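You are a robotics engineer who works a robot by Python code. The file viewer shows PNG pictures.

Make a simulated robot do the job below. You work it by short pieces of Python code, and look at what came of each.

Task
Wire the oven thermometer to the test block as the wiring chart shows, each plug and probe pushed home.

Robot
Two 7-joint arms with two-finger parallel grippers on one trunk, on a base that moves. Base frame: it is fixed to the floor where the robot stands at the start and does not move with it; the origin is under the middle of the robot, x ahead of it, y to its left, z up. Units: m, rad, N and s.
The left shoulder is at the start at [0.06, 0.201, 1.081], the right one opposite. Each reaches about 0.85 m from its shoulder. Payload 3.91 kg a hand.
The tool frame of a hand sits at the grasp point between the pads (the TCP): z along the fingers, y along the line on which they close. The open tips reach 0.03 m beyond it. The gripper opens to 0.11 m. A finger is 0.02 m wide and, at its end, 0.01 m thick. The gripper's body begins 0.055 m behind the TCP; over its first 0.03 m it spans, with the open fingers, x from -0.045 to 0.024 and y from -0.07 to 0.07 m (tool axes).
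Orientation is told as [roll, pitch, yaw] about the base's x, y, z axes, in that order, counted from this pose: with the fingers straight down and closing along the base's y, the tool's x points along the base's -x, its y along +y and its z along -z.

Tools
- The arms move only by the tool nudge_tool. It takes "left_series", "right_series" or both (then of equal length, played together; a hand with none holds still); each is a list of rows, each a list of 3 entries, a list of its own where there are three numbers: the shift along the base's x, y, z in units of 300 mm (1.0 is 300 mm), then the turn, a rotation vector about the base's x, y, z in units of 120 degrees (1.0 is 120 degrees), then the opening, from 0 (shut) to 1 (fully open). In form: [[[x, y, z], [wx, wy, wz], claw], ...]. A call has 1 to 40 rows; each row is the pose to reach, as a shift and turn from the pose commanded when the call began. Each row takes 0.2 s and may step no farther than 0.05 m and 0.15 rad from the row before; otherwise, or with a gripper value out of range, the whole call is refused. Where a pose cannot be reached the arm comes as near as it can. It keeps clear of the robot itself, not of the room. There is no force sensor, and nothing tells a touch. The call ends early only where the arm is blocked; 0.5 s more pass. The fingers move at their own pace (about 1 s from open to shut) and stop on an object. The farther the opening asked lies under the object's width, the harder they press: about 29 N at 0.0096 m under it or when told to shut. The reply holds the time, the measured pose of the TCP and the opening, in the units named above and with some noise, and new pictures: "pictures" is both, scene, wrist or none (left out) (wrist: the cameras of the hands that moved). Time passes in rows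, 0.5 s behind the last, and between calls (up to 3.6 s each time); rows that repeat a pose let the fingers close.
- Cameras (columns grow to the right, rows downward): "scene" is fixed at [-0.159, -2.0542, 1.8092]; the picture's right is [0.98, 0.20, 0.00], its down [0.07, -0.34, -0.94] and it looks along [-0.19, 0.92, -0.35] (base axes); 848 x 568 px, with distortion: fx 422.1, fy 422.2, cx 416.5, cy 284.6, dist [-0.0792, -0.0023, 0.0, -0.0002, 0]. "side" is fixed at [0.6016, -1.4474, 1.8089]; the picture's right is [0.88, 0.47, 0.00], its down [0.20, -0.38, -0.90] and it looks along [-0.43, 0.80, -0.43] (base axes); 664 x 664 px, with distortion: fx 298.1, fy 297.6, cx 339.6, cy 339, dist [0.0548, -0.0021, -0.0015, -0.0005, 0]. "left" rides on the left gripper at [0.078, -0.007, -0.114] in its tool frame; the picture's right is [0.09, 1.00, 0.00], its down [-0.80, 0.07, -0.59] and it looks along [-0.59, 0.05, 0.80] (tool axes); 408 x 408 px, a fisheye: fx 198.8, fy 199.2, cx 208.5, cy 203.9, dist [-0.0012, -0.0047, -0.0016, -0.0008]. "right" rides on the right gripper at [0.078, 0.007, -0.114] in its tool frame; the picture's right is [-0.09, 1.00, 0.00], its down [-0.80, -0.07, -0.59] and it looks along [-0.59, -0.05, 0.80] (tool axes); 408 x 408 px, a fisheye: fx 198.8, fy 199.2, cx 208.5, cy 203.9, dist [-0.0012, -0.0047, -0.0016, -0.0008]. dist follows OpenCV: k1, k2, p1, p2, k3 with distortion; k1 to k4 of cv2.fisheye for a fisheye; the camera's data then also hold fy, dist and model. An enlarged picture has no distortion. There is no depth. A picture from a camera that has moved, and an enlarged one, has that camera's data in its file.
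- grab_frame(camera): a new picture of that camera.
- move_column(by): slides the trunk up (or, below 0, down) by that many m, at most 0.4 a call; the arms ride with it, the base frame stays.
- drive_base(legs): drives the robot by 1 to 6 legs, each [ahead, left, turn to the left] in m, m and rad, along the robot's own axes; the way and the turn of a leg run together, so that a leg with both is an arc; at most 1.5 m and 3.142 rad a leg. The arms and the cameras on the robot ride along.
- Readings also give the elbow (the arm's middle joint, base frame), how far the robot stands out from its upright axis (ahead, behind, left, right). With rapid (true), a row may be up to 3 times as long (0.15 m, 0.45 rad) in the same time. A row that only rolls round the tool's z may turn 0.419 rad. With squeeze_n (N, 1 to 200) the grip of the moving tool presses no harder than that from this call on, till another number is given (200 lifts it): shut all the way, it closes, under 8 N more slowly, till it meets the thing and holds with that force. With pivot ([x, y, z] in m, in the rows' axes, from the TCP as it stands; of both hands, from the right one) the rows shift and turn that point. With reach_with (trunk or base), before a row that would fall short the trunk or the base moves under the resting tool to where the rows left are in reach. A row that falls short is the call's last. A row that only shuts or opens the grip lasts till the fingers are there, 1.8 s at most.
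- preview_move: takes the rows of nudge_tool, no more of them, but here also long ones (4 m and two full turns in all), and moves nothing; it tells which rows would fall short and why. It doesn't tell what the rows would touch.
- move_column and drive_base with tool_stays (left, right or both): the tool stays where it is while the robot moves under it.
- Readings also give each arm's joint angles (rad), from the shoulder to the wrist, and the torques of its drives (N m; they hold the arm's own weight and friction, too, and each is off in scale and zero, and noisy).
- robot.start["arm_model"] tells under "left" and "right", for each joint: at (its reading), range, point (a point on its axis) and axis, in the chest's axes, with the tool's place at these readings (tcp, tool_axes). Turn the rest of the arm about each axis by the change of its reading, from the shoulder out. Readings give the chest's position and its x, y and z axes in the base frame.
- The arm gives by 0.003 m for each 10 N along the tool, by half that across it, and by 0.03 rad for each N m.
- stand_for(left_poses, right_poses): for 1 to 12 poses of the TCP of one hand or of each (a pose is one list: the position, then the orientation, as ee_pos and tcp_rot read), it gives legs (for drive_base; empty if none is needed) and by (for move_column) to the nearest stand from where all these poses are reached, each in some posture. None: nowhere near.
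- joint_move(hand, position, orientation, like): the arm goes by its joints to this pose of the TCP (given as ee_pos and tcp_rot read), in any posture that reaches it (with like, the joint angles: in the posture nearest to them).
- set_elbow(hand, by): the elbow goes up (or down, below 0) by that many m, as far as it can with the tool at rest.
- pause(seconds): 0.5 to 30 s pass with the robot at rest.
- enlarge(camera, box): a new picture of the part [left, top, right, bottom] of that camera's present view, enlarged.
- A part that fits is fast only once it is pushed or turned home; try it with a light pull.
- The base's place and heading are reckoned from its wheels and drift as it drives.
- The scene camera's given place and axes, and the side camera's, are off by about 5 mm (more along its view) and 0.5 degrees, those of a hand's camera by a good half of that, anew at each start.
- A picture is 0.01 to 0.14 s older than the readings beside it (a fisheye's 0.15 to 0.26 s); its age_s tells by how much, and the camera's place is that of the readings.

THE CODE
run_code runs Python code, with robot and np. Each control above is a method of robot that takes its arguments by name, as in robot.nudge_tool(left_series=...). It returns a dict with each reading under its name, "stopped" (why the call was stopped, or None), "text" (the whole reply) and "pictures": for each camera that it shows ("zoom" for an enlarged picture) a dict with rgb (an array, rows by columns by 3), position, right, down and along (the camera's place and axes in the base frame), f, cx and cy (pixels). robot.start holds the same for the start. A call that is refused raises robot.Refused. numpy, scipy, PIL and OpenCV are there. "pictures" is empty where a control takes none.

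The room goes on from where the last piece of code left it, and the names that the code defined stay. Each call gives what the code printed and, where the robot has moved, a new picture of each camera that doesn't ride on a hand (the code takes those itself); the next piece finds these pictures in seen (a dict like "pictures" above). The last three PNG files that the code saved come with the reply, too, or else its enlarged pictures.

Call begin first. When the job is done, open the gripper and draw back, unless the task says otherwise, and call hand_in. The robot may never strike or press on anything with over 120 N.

Request:
begin()

```text
The code runs in /workdir/runs/start0.
t: 0.0
left_ee_pos: [0.3882, 0.2201, 1.2345]
left_tcp_rot: [-0.001, 0.001, 0.0]
left_grip_width: 0.11
left_joint angles: [-0.3, 0.091, 0.014, 1.456, -0.337, 1.7, 0.288]
left_joint torques: [-2.05, -3.93, 2.15, -6.12, -0.01, -0.04, 0.0]
left_elbow: [0.0893, 0.3062, 1.4009]
right_ee_pos: [0.3596, -0.1147, 1.1786]
right_tcp_rot: [0.0, 0.001, 0.001]
right_grip_width: 0.1099
right_joint angles: [-0.497, 0.147, 0.066, 1.682, -0.304, 1.508, 0.614]
right_joint torques: [-2.75, -5.99, 2.01, -6.45, 0.05, 0.02, -0.08]
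right_elbow: [0.1045, -0.2948, 1.402]
trunk travel left (down, up): [-0.525, 0.065]
robot x, y, heading: [-0.0008, 0.0018, -0.004]
stands out: [0.434, 0.287, 0.38, 0.367]
chest position: [0.0013, 0.0011, 1.0815]
chest axes: [[1.0, 0.0, -0.0012], [0.0, 1.0, -0.0002], [0.0012, 0.0002, 1.0]]
at 0 s; pictures: scene, side
```

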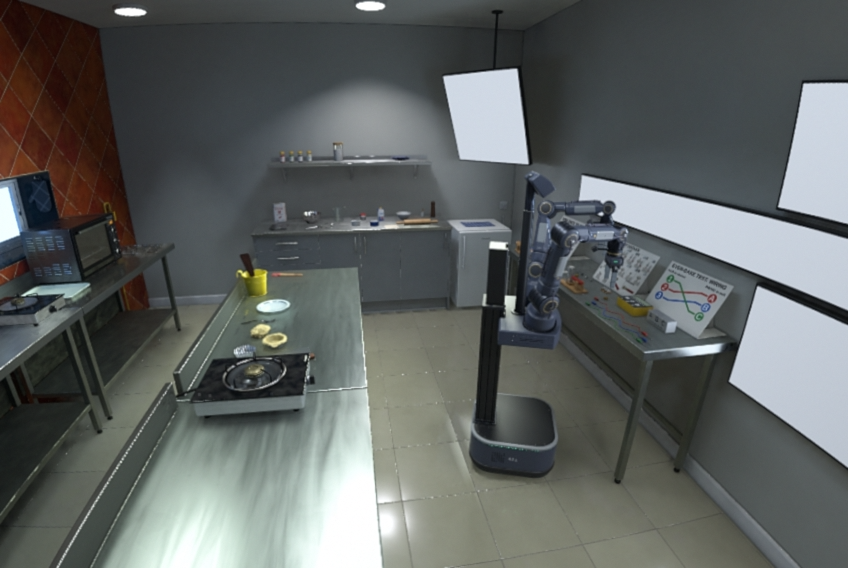

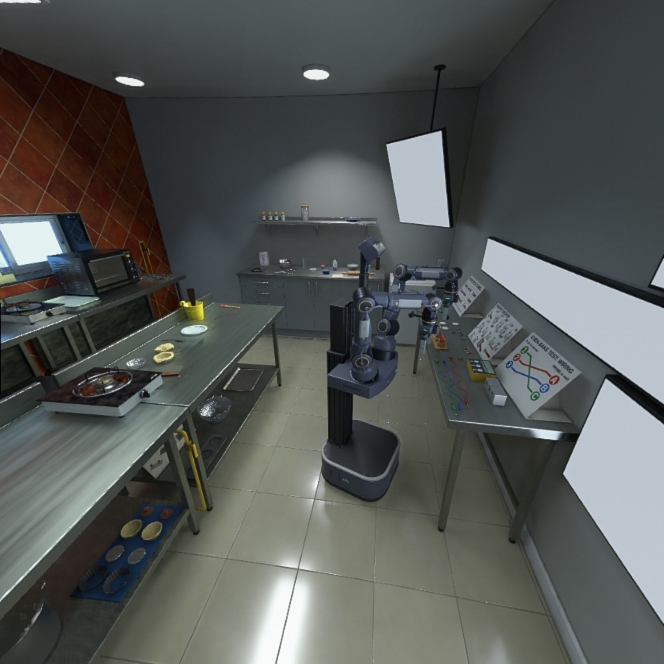

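```python
from PIL import Image
import cv2, json
def save(p,name,scale=1):
    im=Image.fromarray(p['rgb'])
    if scale!=1: im=im.resize((int(im.width*scale),int(im.height*scale)),Image.LANCZOS)
    im.save(name)
print(robot.start.keys())
r=robot.enlarge(camera='scene',box=[590,230,750,370])
print(r['text']); save(r['pictures']['zoom'],'a.png')
r=robot.enlarge(camera='side',box=[420,290,590,440])
save(r['pictures']['zoom'],'b.png')
l=robot.grab_frame(camera='left'); rr=robot.grab_frame(camera='right')
print(l['text'])
Image.fromarray(np.hstack([l['pictures']['left']['rgb'],rr['pictures']['right']['rgb']])).resize((1632,816),Image.LANCZOS).save('c.png')
print({k:v for k,v in l['pictures']['left'].items() if k!='rgb'})
print(robot.start['arm_model'])
```

```text
dict_keys(['stopped', 'text', 't', 'left_ee_pos', 'left_tcp_rot', 'left_grip_width', 'left_joint angles', 'left_joint torques', 'left_elbow', 'right_ee_pos', 'right_tcp_rot', 'right_grip_width', 'right_joint angles', 'right_joint torques', 'right_elbow', 'trunk travel left (down, up)', 'robot x, y, heading', 'stands out', 'chest position', 'chest axes', 'pictures', 'arm_model'])
3.84 times; it has an f, cx and cy of its own
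taken
{'position': array([0.308 , 0.2139, 1.3487]), 'right': array([-8.810e-02,  9.961e-01, -3.000e-04]), 'down': array([0.8015, 0.0711, 0.5938]), 'along': array([ 0.5915,  0.0521, -0.8046]), 'f': 198.8, 'cx': 208.5, 'cy': 203.9, 'fy': 199.2, 'dist': array([-0.0012, -0.0047, -0.0016, -0.0008]), 'model': 'fisheye', 'age_s': 0.197}
{'left': {'at': [-0.30037, 0.09006, 0.01431, 1.45508, -0.3365, 1.6996, 0.2878], 'range': [[-2.25147, 2.25147], [-1.46608, 2.05949], [-2.56563, 2.56563], [0.03491, 2.6529], [-2.86234, 2.86234], [-2.00713, 2.00713], [-3.00197, 3.00197]], 'point': [[0.0589, 0.146, -0.1509], [0.0587, 0.2012, 0.0003], [0.0673, 0.2333, 0.0961], [0.0873, 0.3081, 0.3197], [0.1822, 0.28, 0.3328], [0.3839, 0.2202, 0.3606], [0.3841, 0.2202, 0.2906]], 'axis': [[-0.0012, 0.3427, 0.9395], [0.2962, 0.8974, -0.327], [-0.0848, -0.3163, -0.9449], [0.3097, 0.8929, -0.3267], [-0.9505, 0.2817, -0.1312], [0.2841, 0.9588, 0.0007], [-0.0029, 0.0002, 1.0]], 'slides': [False, False, False, False, False, False, False], 'tcp': [0.3845, 0.2202, 0.1556], 'tool_axes': [[-1.0, 0.0003, -0.0029], [0.0003, 1.0, -0.0002], [0.0029, -0.0002, -1.0]]}, 'right': {'at': [-0.49742, 0.14661, 0.0672, 1.68337, -0.30421, 1.50796, 0.61383], 'range': [[-2.25147, 2.25147], [-1.46608, 2.05949], [-2.56563, 2.56563], [0.03491, 2.6529], [-2.86234, 2.86234], [-2.00713, 2.00713], [-3.00197, 3.00197]], 'point': [[0.0589, -0.1464, -0.1509], [0.0587, -0.2016, 0.0003], [0.0716, -0.2294, 0.0969], [0.1017, -0.2942, 0.3225], [0.1831, -0.2368, 0.3163], [0.3562, -0.1148, 0.3033], [0.3563, -0.1148, 0.2333]], 'axis': [[0.0012, 0.3431, -0.9393], [-0.4775, 0.8255, 0.3009], [0.1272, -0.2739, 0.9533], [-0.5348, 0.7905, 0.2985], [0.8158, 0.5751, -0.0614], [-0.5762, 0.8173, -0.0005], [0.0014, 0.0004, -1.0]], 'slides': [False, False,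 False, False, False, False, False], 'tcp': [0.3565, -0.1147, 0.0983], 'tool_axes': [[-1.0, -0.0002, -0.0014], [-0.0002, 1.0, 0.0004], [0.0014, 0.0004, -1.0]]}}
at 0 s; pictures: a.png, b.png, c.png
```

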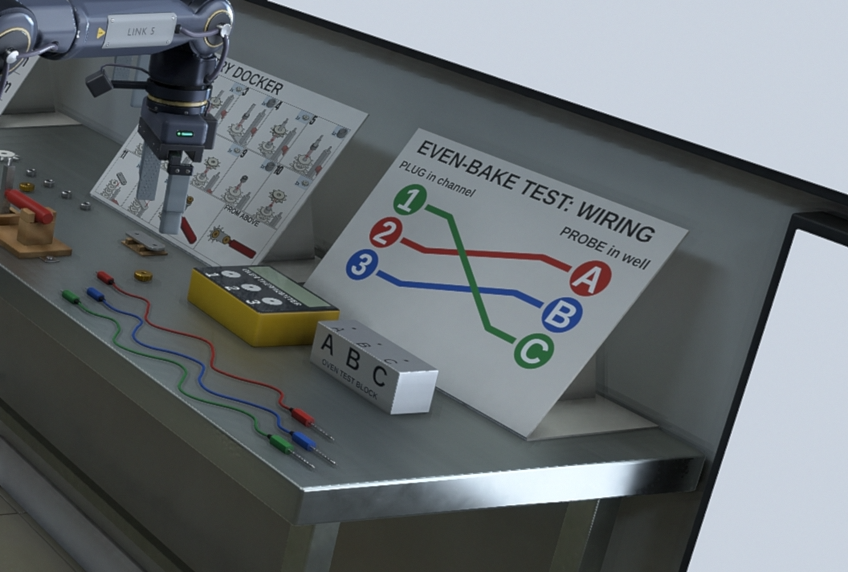

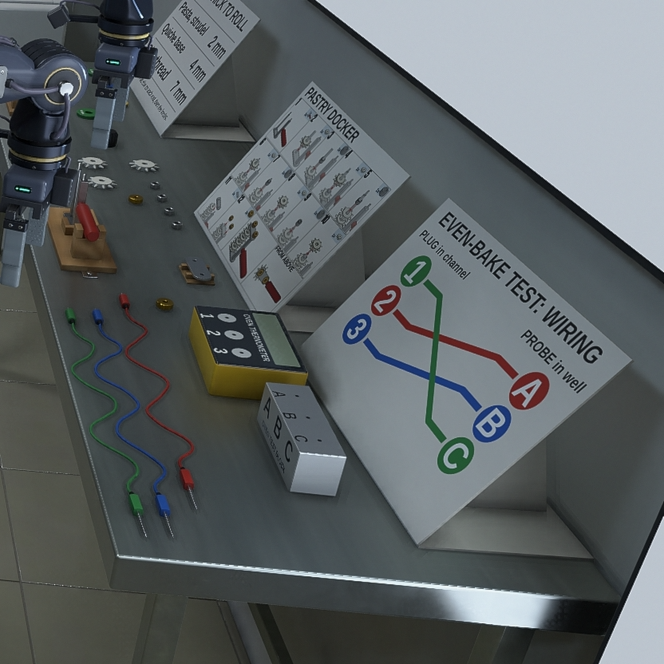

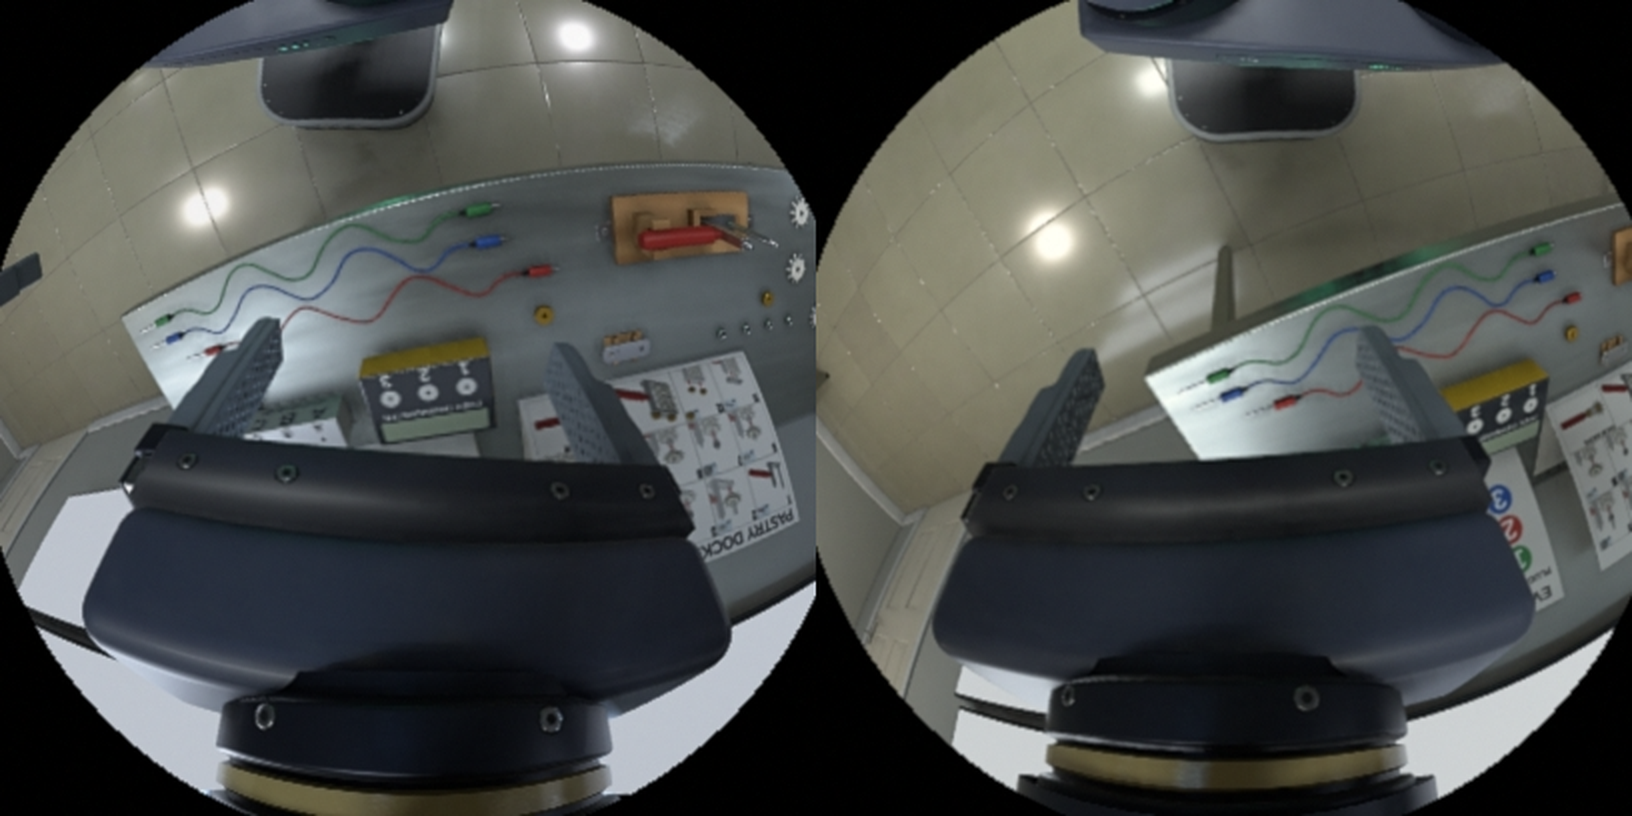

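```python
def zoom(cam,box,name=None):
    r=robot.enlarge(camera=cam,box=[int(b) for b in box]); p=r['pictures']['zoom']
    if name: save(p,name)
    return p
z1=zoom('left',[50,85,290,235],'a.png')
z2=zoom('scene',[600,280,690,345],'b.png')
z3=zoom('side',[430,350,530,440],'c.png')
print({k:v for k,v in z1.items() if k!='rgb'}, z1['rgb'].shape)
print({k:v for k,v in z2.items() if k!='rgb'}, z2['rgb'].shape)
```

```text
{'position': array([0.308 , 0.2139, 1.3487]), 'right': array([-8.810e-02,  9.961e-01, -3.000e-04]), 'down': array([0.8015, 0.0711, 0.5938]), 'along': array([ 0.5915,  0.0521, -0.8046]), 'f': 231.6, 'cx': 291.5, 'cy': 289.4, 'age_s': 0.197} (408, 408, 3)
{'position': array([-0.159 , -2.0542,  1.8092]), 'right': array([0.9799, 0.1993, 0.    ]), 'down': array([ 0.0694, -0.3414, -0.9374]), 'along': array([-0.1868,  0.9186, -0.3484]), 'f': 3572.1, 'cx': -1569.0, 'cy': 40.1, 'age_s': 0.03} (572, 848, 3)
at 0 s; pictures: a.png, b.png, c.png
```

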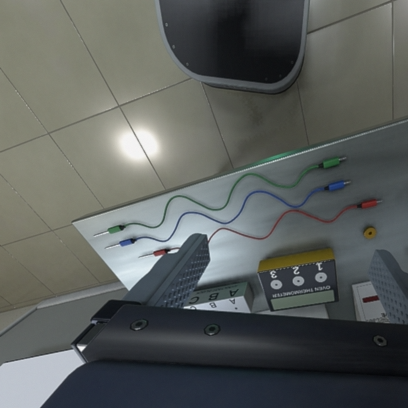

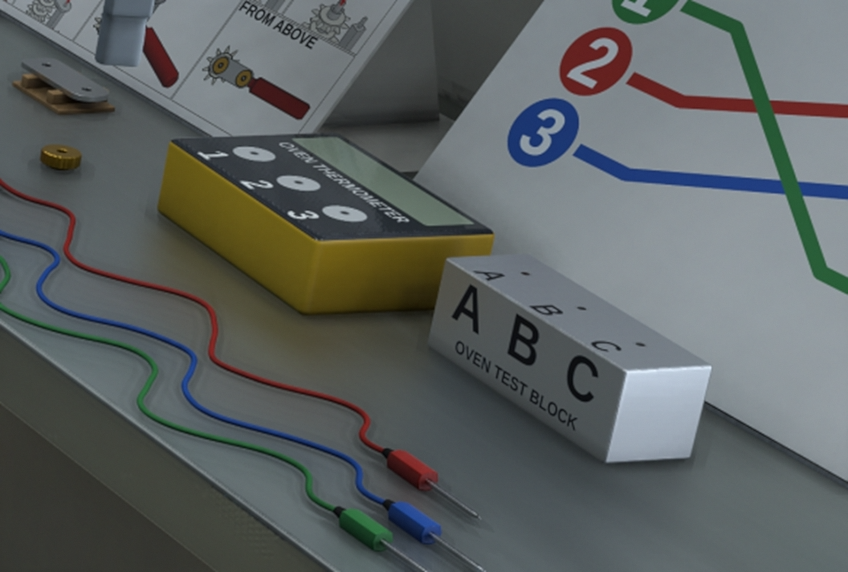

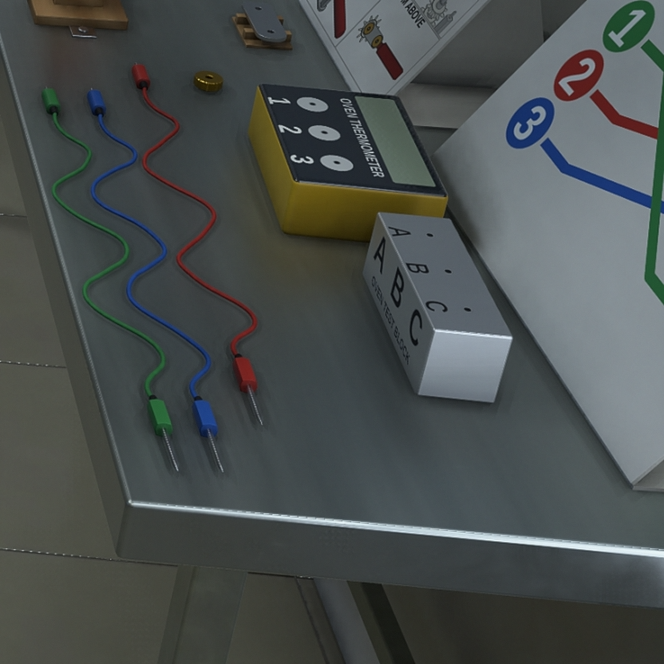

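```python
from scipy.spatial.transform import Rotation as Rot
from scipy.optimize import least_squares
np.set_printoptions(precision=4,suppress=True,linewidth=160)
def camR(p): return np.array([p['right'],p['down'],p['along']],float).T
def ray(p,u,v):
    fx=p['f']; fy=p.get('fy',fx)
    if 'dist' in p and p.get('model')=='fisheye':
        K=np.array([[fx,0,p['cx']],[0,fy,p['cy']],[0,0,1.]])
        xy=cv2.fisheye.undistortPoints(np.array([[[u,v]]],float),K,np.array(p['dist'],float))[0,0]
    elif 'dist' in p:
        K=np.array([[fx,0,p['cx']],[0,fy,p['cy']],[0,0,1.]])
        xy=cv2.undistortPoints(np.array([[[u,v]]],float),K,np.array(p['dist'],float))[0,0]
    else: xy=np.array([(u-p['cx'])/fx,(v-p['cy'])/fy])
    d=camR(p)@np.array([xy[0],xy[1],1.]); return np.array(p['position'],float),d/np.linalg.norm(d)
def proj(p,X):
    X=np.atleast_2d(X); c=(X-np.array(p['position']))@camR(p)
    fx=p['f']; fy=p.get('fy',fx)
    if p.get('model')=='fisheye':
        r=np.hypot(c[:,0],c[:,1]); th=np.arctan2(r,c[:,2]); k=p['dist']
        td=th*(1+k[0]*th**2+k[1]*th**4+k[2]*th**6+k[3]*th**8)
        s=td/np.maximum(r,1e-9); return np.c_[fx*s*c[:,0]+p['cx'],fy*s*c[:,1]+p['cy']].squeeze()
    if 'dist' in p:
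        K=np.array([[fx,0,p['cx']],[0,fy,p['cy']],[0,0,1.]])
        return cv2.projectPoints(c,np.zeros(3),np.zeros(3),K,np.array(p['dist'],float))[0].squeeze()
    return np.c_[fx*c[:,0]/c[:,2]+p['cx'],fy*c[:,1]/c[:,2]+p['cy']].squeeze()
def tri(rays):
    A=np.zeros((3,3)); b=np.zeros(3)
    for o,d in rays:
        M=np.eye(3)-np.outer(d,d); A+=M; b+=M@o
    X=np.linalg.solve(A,b)
    return X,np.array([np.linalg.norm(np.cross(X-o,d)) for o,d in rays])
def onz(r,z):
    o,d=r; return o+d*(z-o[2])/d[2]
pts={'A':((526,273),(430,235)),'B':((582,308),(447,271)),'C':((641,344),(467,309)),'1':((254,154),(312,104)),'2':((299,183),(324,133)),'3':((345,213),(336,163)),
'blk_nl':((624,371),(434,330)),'blk_nr':((711,366),(513,336)),'blk_bnl':((606,462),(418,395)),'redtip':((480,519),(262,425)),'nut':((61,151),(208,77))}
for k,(a,b) in pts.items(): print(k,*tri([ray(z2,*a),ray(z3,*b)]))
for k,a in {'1':(321,277),'2':(298,281),'3':(276,284)}.items(): print(k,*tri([ray(z1,*a),ray(z2,*pts[k][0]),ray(z3,*pts[k][1])]))
```

```text
A [0.6802 0.1111 0.9331] [0.001 0.001]
B [0.6948 0.0619 0.9337] [0.0008 0.0008]
C [0.7106 0.0154 0.9335] [0.0008 0.0008]
1 [0.5764 0.2981 0.9272] [0.0004 0.0004]
2 [0.591  0.2493 0.9277] [0.0007 0.0007]
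3 [0.605  0.2007 0.9282] [0.0008 0.0008]
blk_nl [ 0.6913 -0.0184  0.9302] [0.0012 0.0012]
blk_nr [ 0.742  -0.0006  0.9304] [0.0006 0.0006]
blk_bnl [ 0.692  -0.0212  0.8743] [0.0012 0.0012]
redtip [ 0.5958 -0.1183  0.8785] [0.001 0.001]
nut [0.4837 0.3908 0.8847] [0.0005 0.0005]
1 [0.5776 0.3018 0.9262] [0.0016 0.0002 0.0015]
2 [0.5922 0.253  0.9266] [0.0017 0.0005 0.0017]
3 [0.6059 0.2052 0.9264] [0.0007 0.0009 0.0015]
at 0 s; pictures: none, as the robot has not moved
```

```python
def ortho(p,z,xr,yr,res=0.001,ang=0):
    # map: up = +n (table in), left = +t
    c,s=np.cos(ang),np.sin(ang)
    xs=np.arange(xr[1],xr[0],-res); ys=np.arange(yr[1],yr[0],-res)
    Y,X=np.meshgrid(ys,xs)
    P=np.c_[(c*X-s*Y).ravel(),(s*X+c*Y).ravel(),np.full(X.size,z)]
    uv=proj(p,P).reshape(X.shape+(2,)).astype(np.float32)
    im=cv2.remap(p['rgb'],uv[...,0],uv[...,1],cv2.INTER_CUBIC)
    return im
def grid(im,xr,yr,res,step=0.1):
    im=im.copy()
    for x in np.arange(np.ceil(xr[0]/step)*step,xr[1],step):
        v=int(round((xr[1]-x)/res)); cv2.line(im,(0,v),(im.shape[1],v),(255,255,0),1); cv2.putText(im,'%.2f'%x,(2,v-2),0,0.45,(255,255,0),1)
    for y in np.arange(np.ceil(yr[0]/step)*step,yr[1],step):
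        u=int(round((yr[1]-y)/res)); cv2.line(im,(u,0),(u,im.shape[0]),(255,255,0),1); cv2.putText(im,'%.2f'%y,(u+2,12),0,0.45,(255,255,0),1)
    return im
zs=zoom('side',[420,310,540,440])
ang=np.radians(16.5)
xr=(0.35,0.95); yr=(-0.45,0.55)
Image.fromarray(grid(ortho(zs,0.878,xr,yr,0.0008,ang),xr,yr,0.0008)).save('a.png')
Image.fromarray(grid(ortho(l['pictures']['left'],0.878,xr,yr,0.0008,ang),xr,yr,0.0008)).save('b.png')
zoom('scene',[440,160,660,490],'c.png')
```

```text
at 0 s; pictures: a.png, b.png, c.png
```

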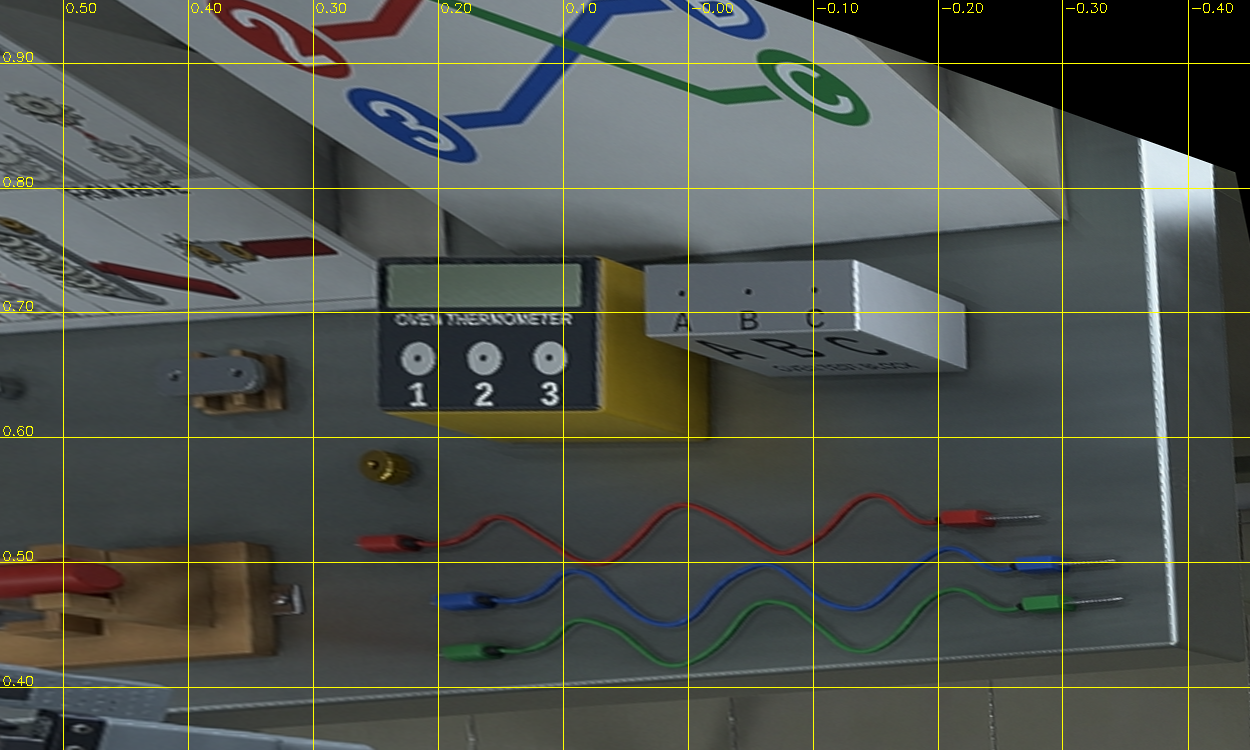

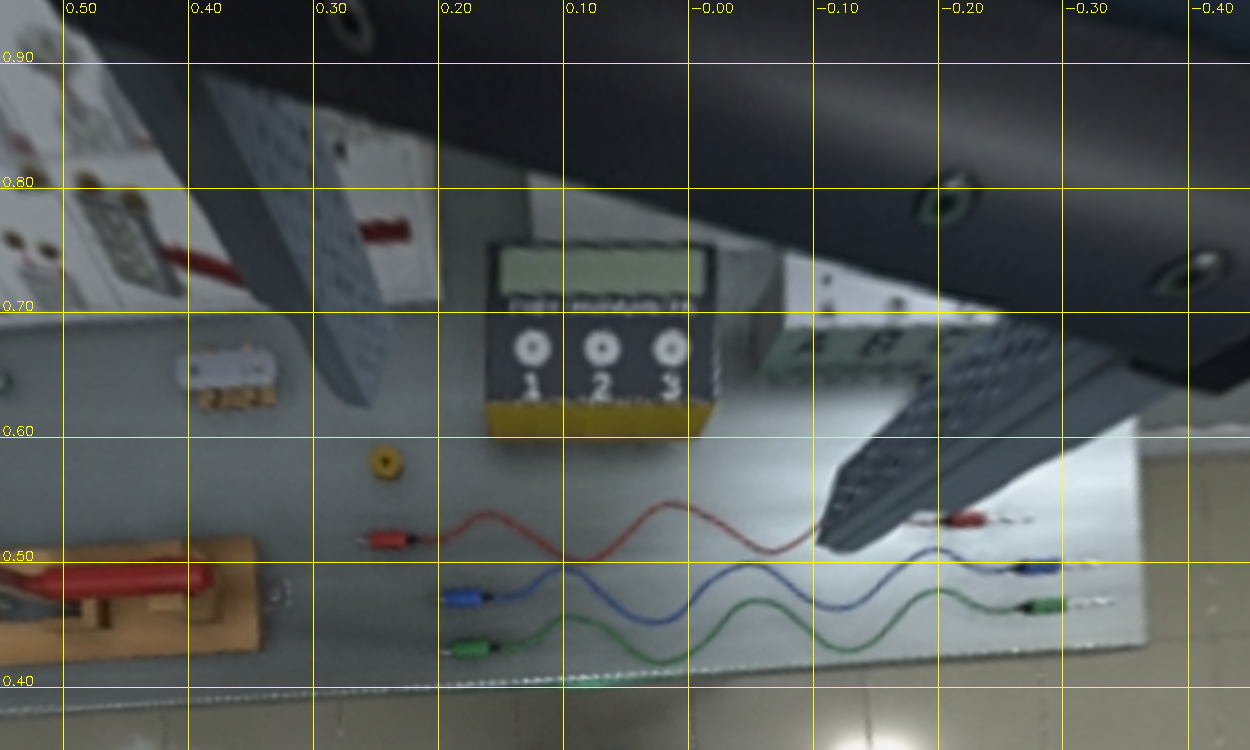

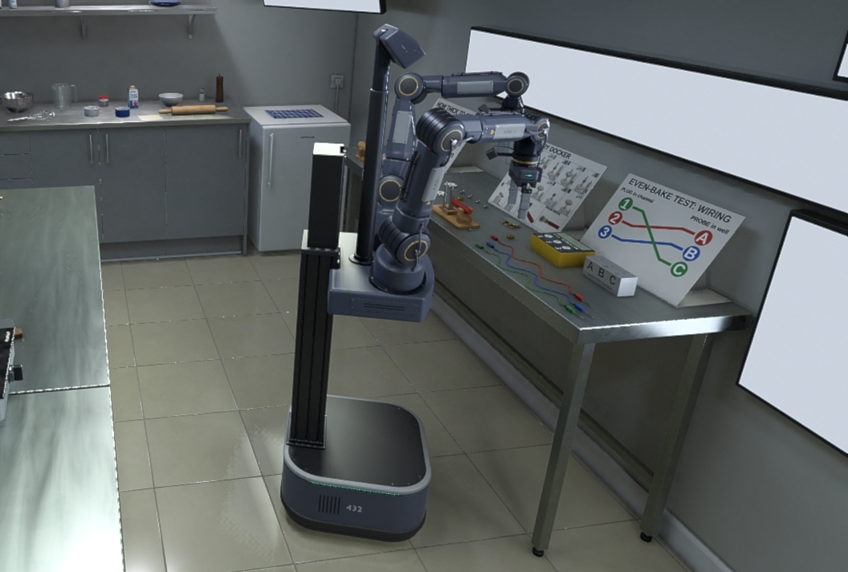

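```python
R0=np.diag([-1.,1,-1])
def rpy2R(r): return Rot.from_euler('xyz',r).as_matrix()@R0
def R2rpy(R): return Rot.from_matrix(R@R0).as_euler('xyz')
ANG=np.radians(16.5)
RW=Rot.from_euler('z',ANG).as_matrix()
def W(n,t,z): return RW@np.array([n,t,z],float)
def toW(X): return np.asarray(X)@RW
def ori(yaw,pitch,roll=0): return RW@rpy2R(np.radians([roll,pitch,yaw]))
last={}
def upd(r):
    global last
    if 'left_ee_pos' in r: last=r
    return r
def meas(h,r=None):
    r=r or last
    return np.array(r[h+'_ee_pos']),rpy2R(r[h+'_tcp_rot'])
rs=[upd(robot.pause(seconds=0.5)) for i in range(6)]
for h in ('left','right'):
    P=np.array([r[h+'_ee_pos']+r[h+'_tcp_rot'] if isinstance(r[h+'_ee_pos'],list) else np.r_[r[h+'_ee_pos'],r[h+'_tcp_rot']] for r in rs]); print(h,P.mean(0),P.std(0))
print(rs[-1]['text'])
cmd={}
for h in ('left','right'):
    cmd[h]=[np.mean([meas(h,r)[0] for r in rs],0),rpy2R(np.mean([r[h+'_tcp_rot'] for r in rs],0)),1.0]
def mkrows(h,wps,n=None,step=0.03,rstep=0.11):
    p0,Rc,g0=cmd[h]; rows=[]; pa,Ra,ga=p0,Rc,g0
    for (p,R,g) in wps:
        p=pa if p is None else np.array(p,float); R=Ra if R is None else R; g=ga if g is None else g
        w=Rot.from_matrix(R@Ra.T).as_rotvec()
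        k=n or max(1,int(np.ceil(max(np.linalg.norm(p-pa)/step,np.linalg.norm(w)/rstep)-1e-9)))
        for i in range(1,k+1):
            s=i/k; Ri=Rot.from_rotvec(w*s).as_matrix()@Ra
            rows.append([((pa+(p-pa)*s-p0)/0.3).tolist(),(Rot.from_matrix(Ri@Rc.T).as_rotvec()/np.radians(120)).tolist(),float(g)])
        pa,Ra,ga=p,R,g
    return rows,[pa,Ra,ga]
def status(h):
    p,R=meas(h); e=Rot.from_matrix(R@cmd[h][1].T).as_rotvec()
    print(h,'W',toW(p),'err mm',toW(p-cmd[h][0])*1000,'rot err',toW(e),'grip',last[h+'_grip_width'],'q',np.round(last[h+'_joint angles'],2))
def go(h,wps,step=0.03,rstep=0.11,hold=0,quiet=False,**kw):
    rows,end=mkrows(h,wps,step=step,rstep=rstep); rows+= [rows[-1]]*hold
    assert len(rows)<=40,len(rows)
    r=upd(robot.nudge_tool(**{h+'_series':rows},**kw)); cmd[h]=end
    if r['stopped']: print('STOPPED',r['stopped'],r['text'])
    if not quiet: status(h)
    return r
def prev(h,wps,**kw):
    rows,_=mkrows(h,wps,**kw); r=robot.preview_move(**{h+'_series':rows}); print(r['text']); return r
prev('right',[(W(0.47,0.16,0.9),ori(-90,45),None),(W(0.5,0.1,1.05),ori(-45,0),None),(W(0.625,0.07,0.98),ori(0,-45),None)],n=8)
prev('left',[(W(0.50,-0.26,0.9),ori(90,45),None),(W(0.55,-0.2,1.05),ori(45,0),None),(W(0.67,-0.19,0.98),ori(0,-45),None)],n=8)
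```

```text
left [ 0.3885  0.2201  1.2349 -0.001   0.001   0.    ] [0. 0. 0. 0. 0. 0.]
right [ 0.3598 -0.1147  1.1791  0.      0.001   0.001 ] [0. 0. 0. 0. 0. 0.]
t: 3.1
left_ee_pos: [0.3885, 0.2201, 1.2349]
left_tcp_rot: [-0.001, 0.001, 0.0]
left_grip_width: 0.11
left_joint angles: [-0.3, 0.091, 0.014, 1.452, -0.337, 1.702, 0.288]
left_joint torques: [-1.96, -3.88, 2.12, -6.0, 0.01, -0.03, 0.0]
left_elbow: [0.0898, 0.3095, 1.3994]
right_ee_pos: [0.3598, -0.1147, 1.1791]
right_tcp_rot: [0.0, 0.001, 0.001]
right_grip_width: 0.1099
right_joint angles: [-0.497, 0.148, 0.068, 1.681, -0.304, 1.51, 0.613]
right_joint torques: [-2.84, -6.01, 2.0, -6.52, 0.06, -0.02, -0.1]
right_elbow: [0.1036, -0.2935, 1.404]
trunk travel left (down, up): [-0.525, 0.065]
robot x, y, heading: [-0.0008, 0.0018, -0.004]
stands out: [0.434, 0.287, 0.38, 0.367]
chest position: [0.0013, 0.0011, 1.0815]
chest axes: [[1.0, 0.0, -0.0012], [0.0, 1.0, -0.0002], [0.0012, 0.0002, 1.0]]
right hand would fall short: row 15, 16, 17, 18, 19, 20, 21, 22, 23, 24 (row 15: the arm would meet the other arm; short by 0.02 m and 0.14 rad; another posture of the arm reaches the last pose; with reach_with the robot looks for a place from which the rows are in reach)
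every row is in reach
at 3 s; pictures: scene, side
```

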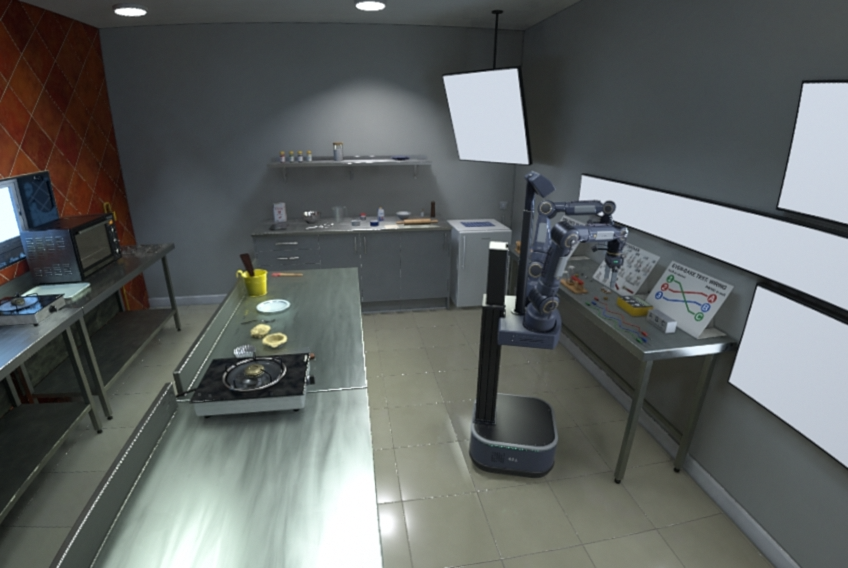

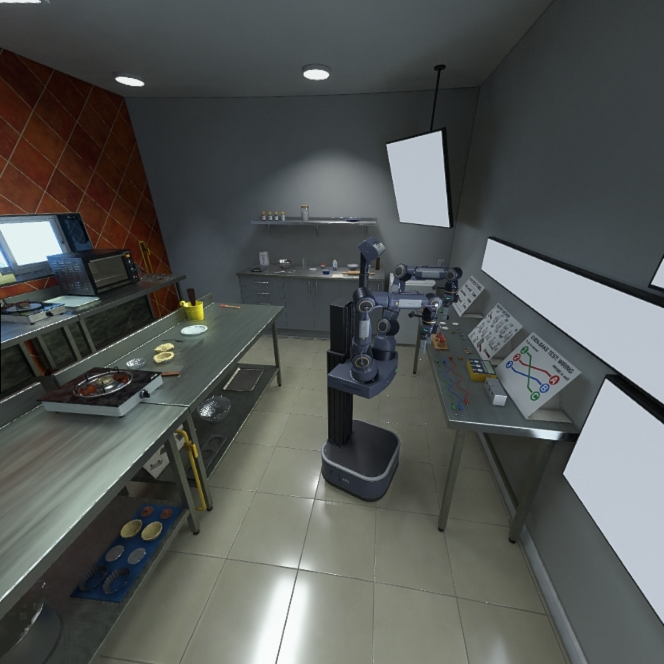

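```python
def zoomat(cam,X,half,name=None,base=None):
    # enlarge round the base point X; half = half width of the box in native px
    p=base or robot.grab_frame(camera=cam)['pictures'][cam]
    u,v=proj(p,X); H,Wd=p['rgb'].shape[:2]
    hx=half; hy=half*H/Wd
    u=np.clip(u,hx,Wd-hx); v=np.clip(v,hy,H-hy)
    z=zoom(cam,[round(u-hx),round(v-hy),round(u+hx),round(v+hy)])
    if cam in('left','right'): z['tcp']=meas(cam); z['hand']=cam
    if name: save(z,name,2 if cam in('left','right') else 1)
    return z
def frame(cam):
    p=robot.grab_frame(camera=cam)['pictures'][cam]
    if cam in('left','right'): p['tcp']=meas(cam); p['hand']=cam
    return p
def mont(ps,name,scale=2,cols=2):
    ims=[np.array(Image.fromarray(p['rgb'] if isinstance(p,dict) else p).resize((int(408*scale),int(408*scale)),Image.LANCZOS)) for p in ps]
    while len(ims)%cols: ims.append(np.zeros_like(ims[0]))
    Image.fromarray(np.vstack([np.hstack(ims[i:i+cols]) for i in range(0,len(ims),cols)])).save(name)
go('left',[(W(0.50,0.19,1.0),ori(0,0),1.0)],hold=2)
f=frame('left')
za=zoomat('left',W(0.475,0.18,0.88),34,base=f)
zb=zoomat('left',W(0.43,0.18,0.88),34,base=f)
zc=zoomat('left',W(0.515,0.24,0.88),34,base=f)
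mont([f,za,zb,zc],'a.png')
print(za['f'])
```

```text
left W [0.4958 0.1899 0.9992] err mm [-4.2448 -0.0812 -0.8   ] rot err [-0.002  0.001  0.   ] grip 0.11 q [ 0.02  0.31 -0.21  1.81 -0.33  0.97  0.25]
973.8
at 6 s; pictures: scene, side, a.png
```

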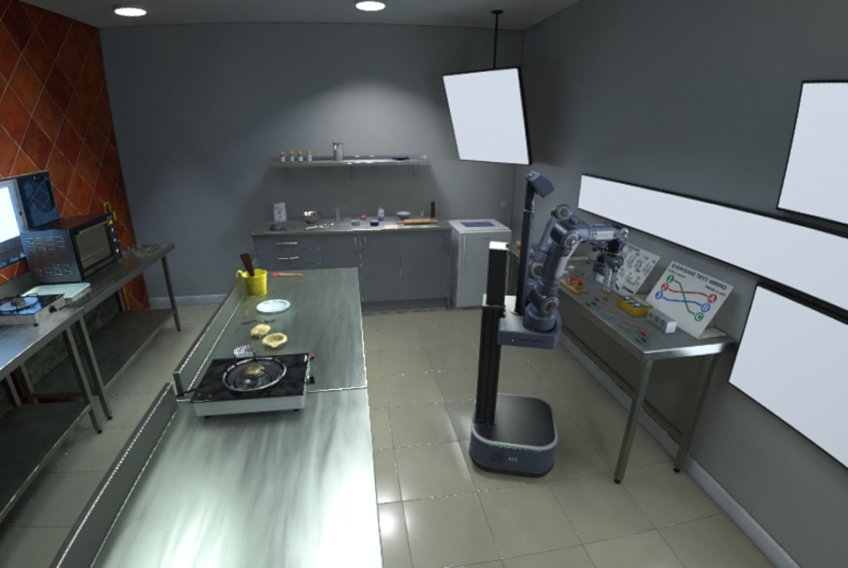

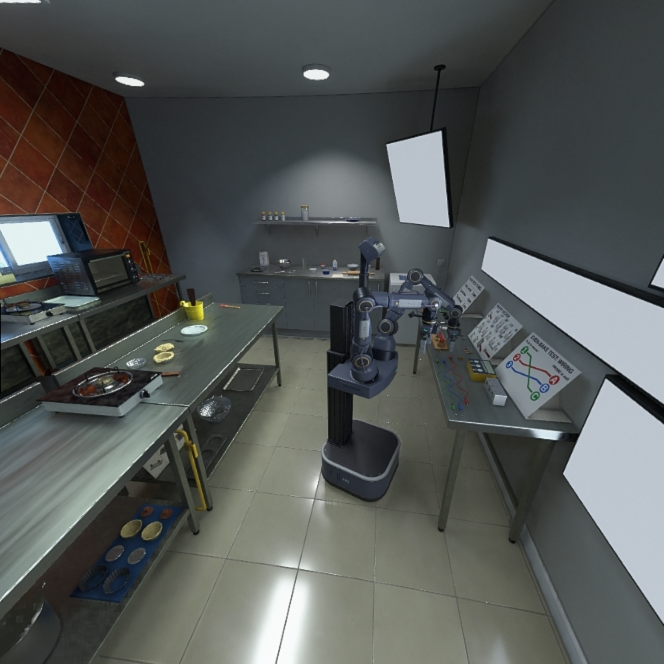

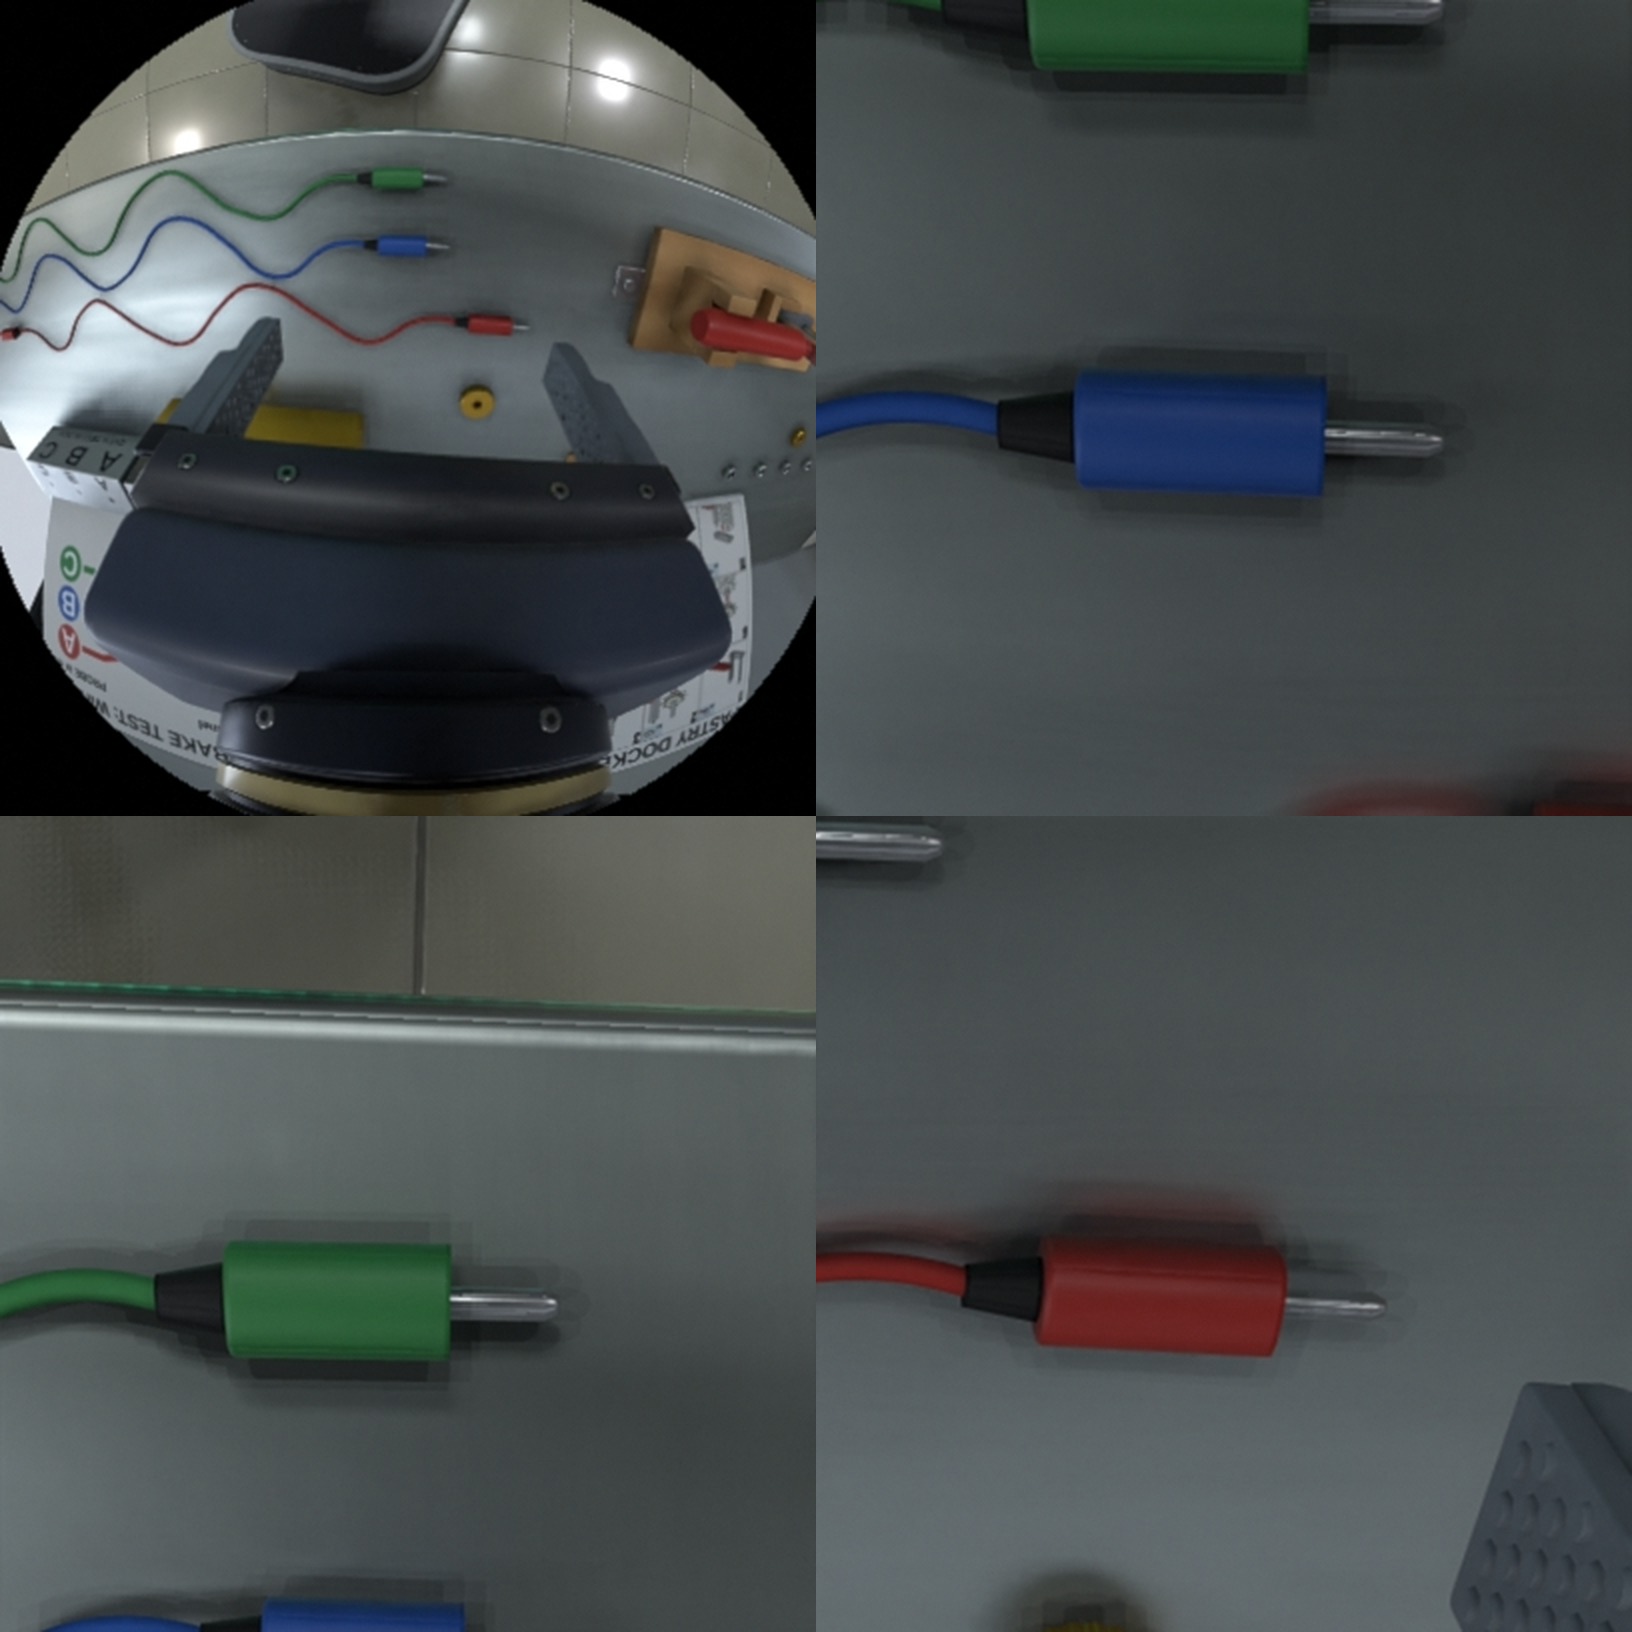

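```python
go('left',[(W(0.60,0.07,1.04),ori(0,-15),1.0)],hold=2)
f=frame('left')
S0={'1':W(0.638,0.122,0.927),'2':W(0.638,0.071,0.927),'3':W(0.638,0.021,0.927),'A':W(0.684,-0.087,0.933),'B':W(0.684,-0.138,0.933),'C':W(0.684,-0.187,0.933)}
zs_=[zoomat('left',S0[k],34,base=f) for k in '123']
mont([f]+zs_,'a.png')
go('right',[(W(0.50,-0.27,1.0),ori(0,0),1.0)],hold=2)
f=frame('right')
zs2=[zoomat('right',W(n,t,0.882),40,base=f) for n,t in ((0.535,-0.235),(0.497,-0.295),(0.465,-0.298))]
mont([f]+zs2,'b.png')
```

```text
left W [0.5977 0.0725 1.0411] err mm [-2.2872  2.5271  1.1   ] rot err [ 0.     -0.0022  0.004 ] grip 0.11 q [-0.21  0.51 -0.18  1.54 -0.44  0.91  0.54]
right W [ 0.4981 -0.2666  0.9987] err mm [-1.9196  3.3571 -1.3   ] rot err [0.001 0.    0.   ] grip 0.1099 q [-0.24  0.77  0.02  1.32 -0.38  1.17  0.13]
at 11 s; pictures: scene, side, a.png, b.png
```

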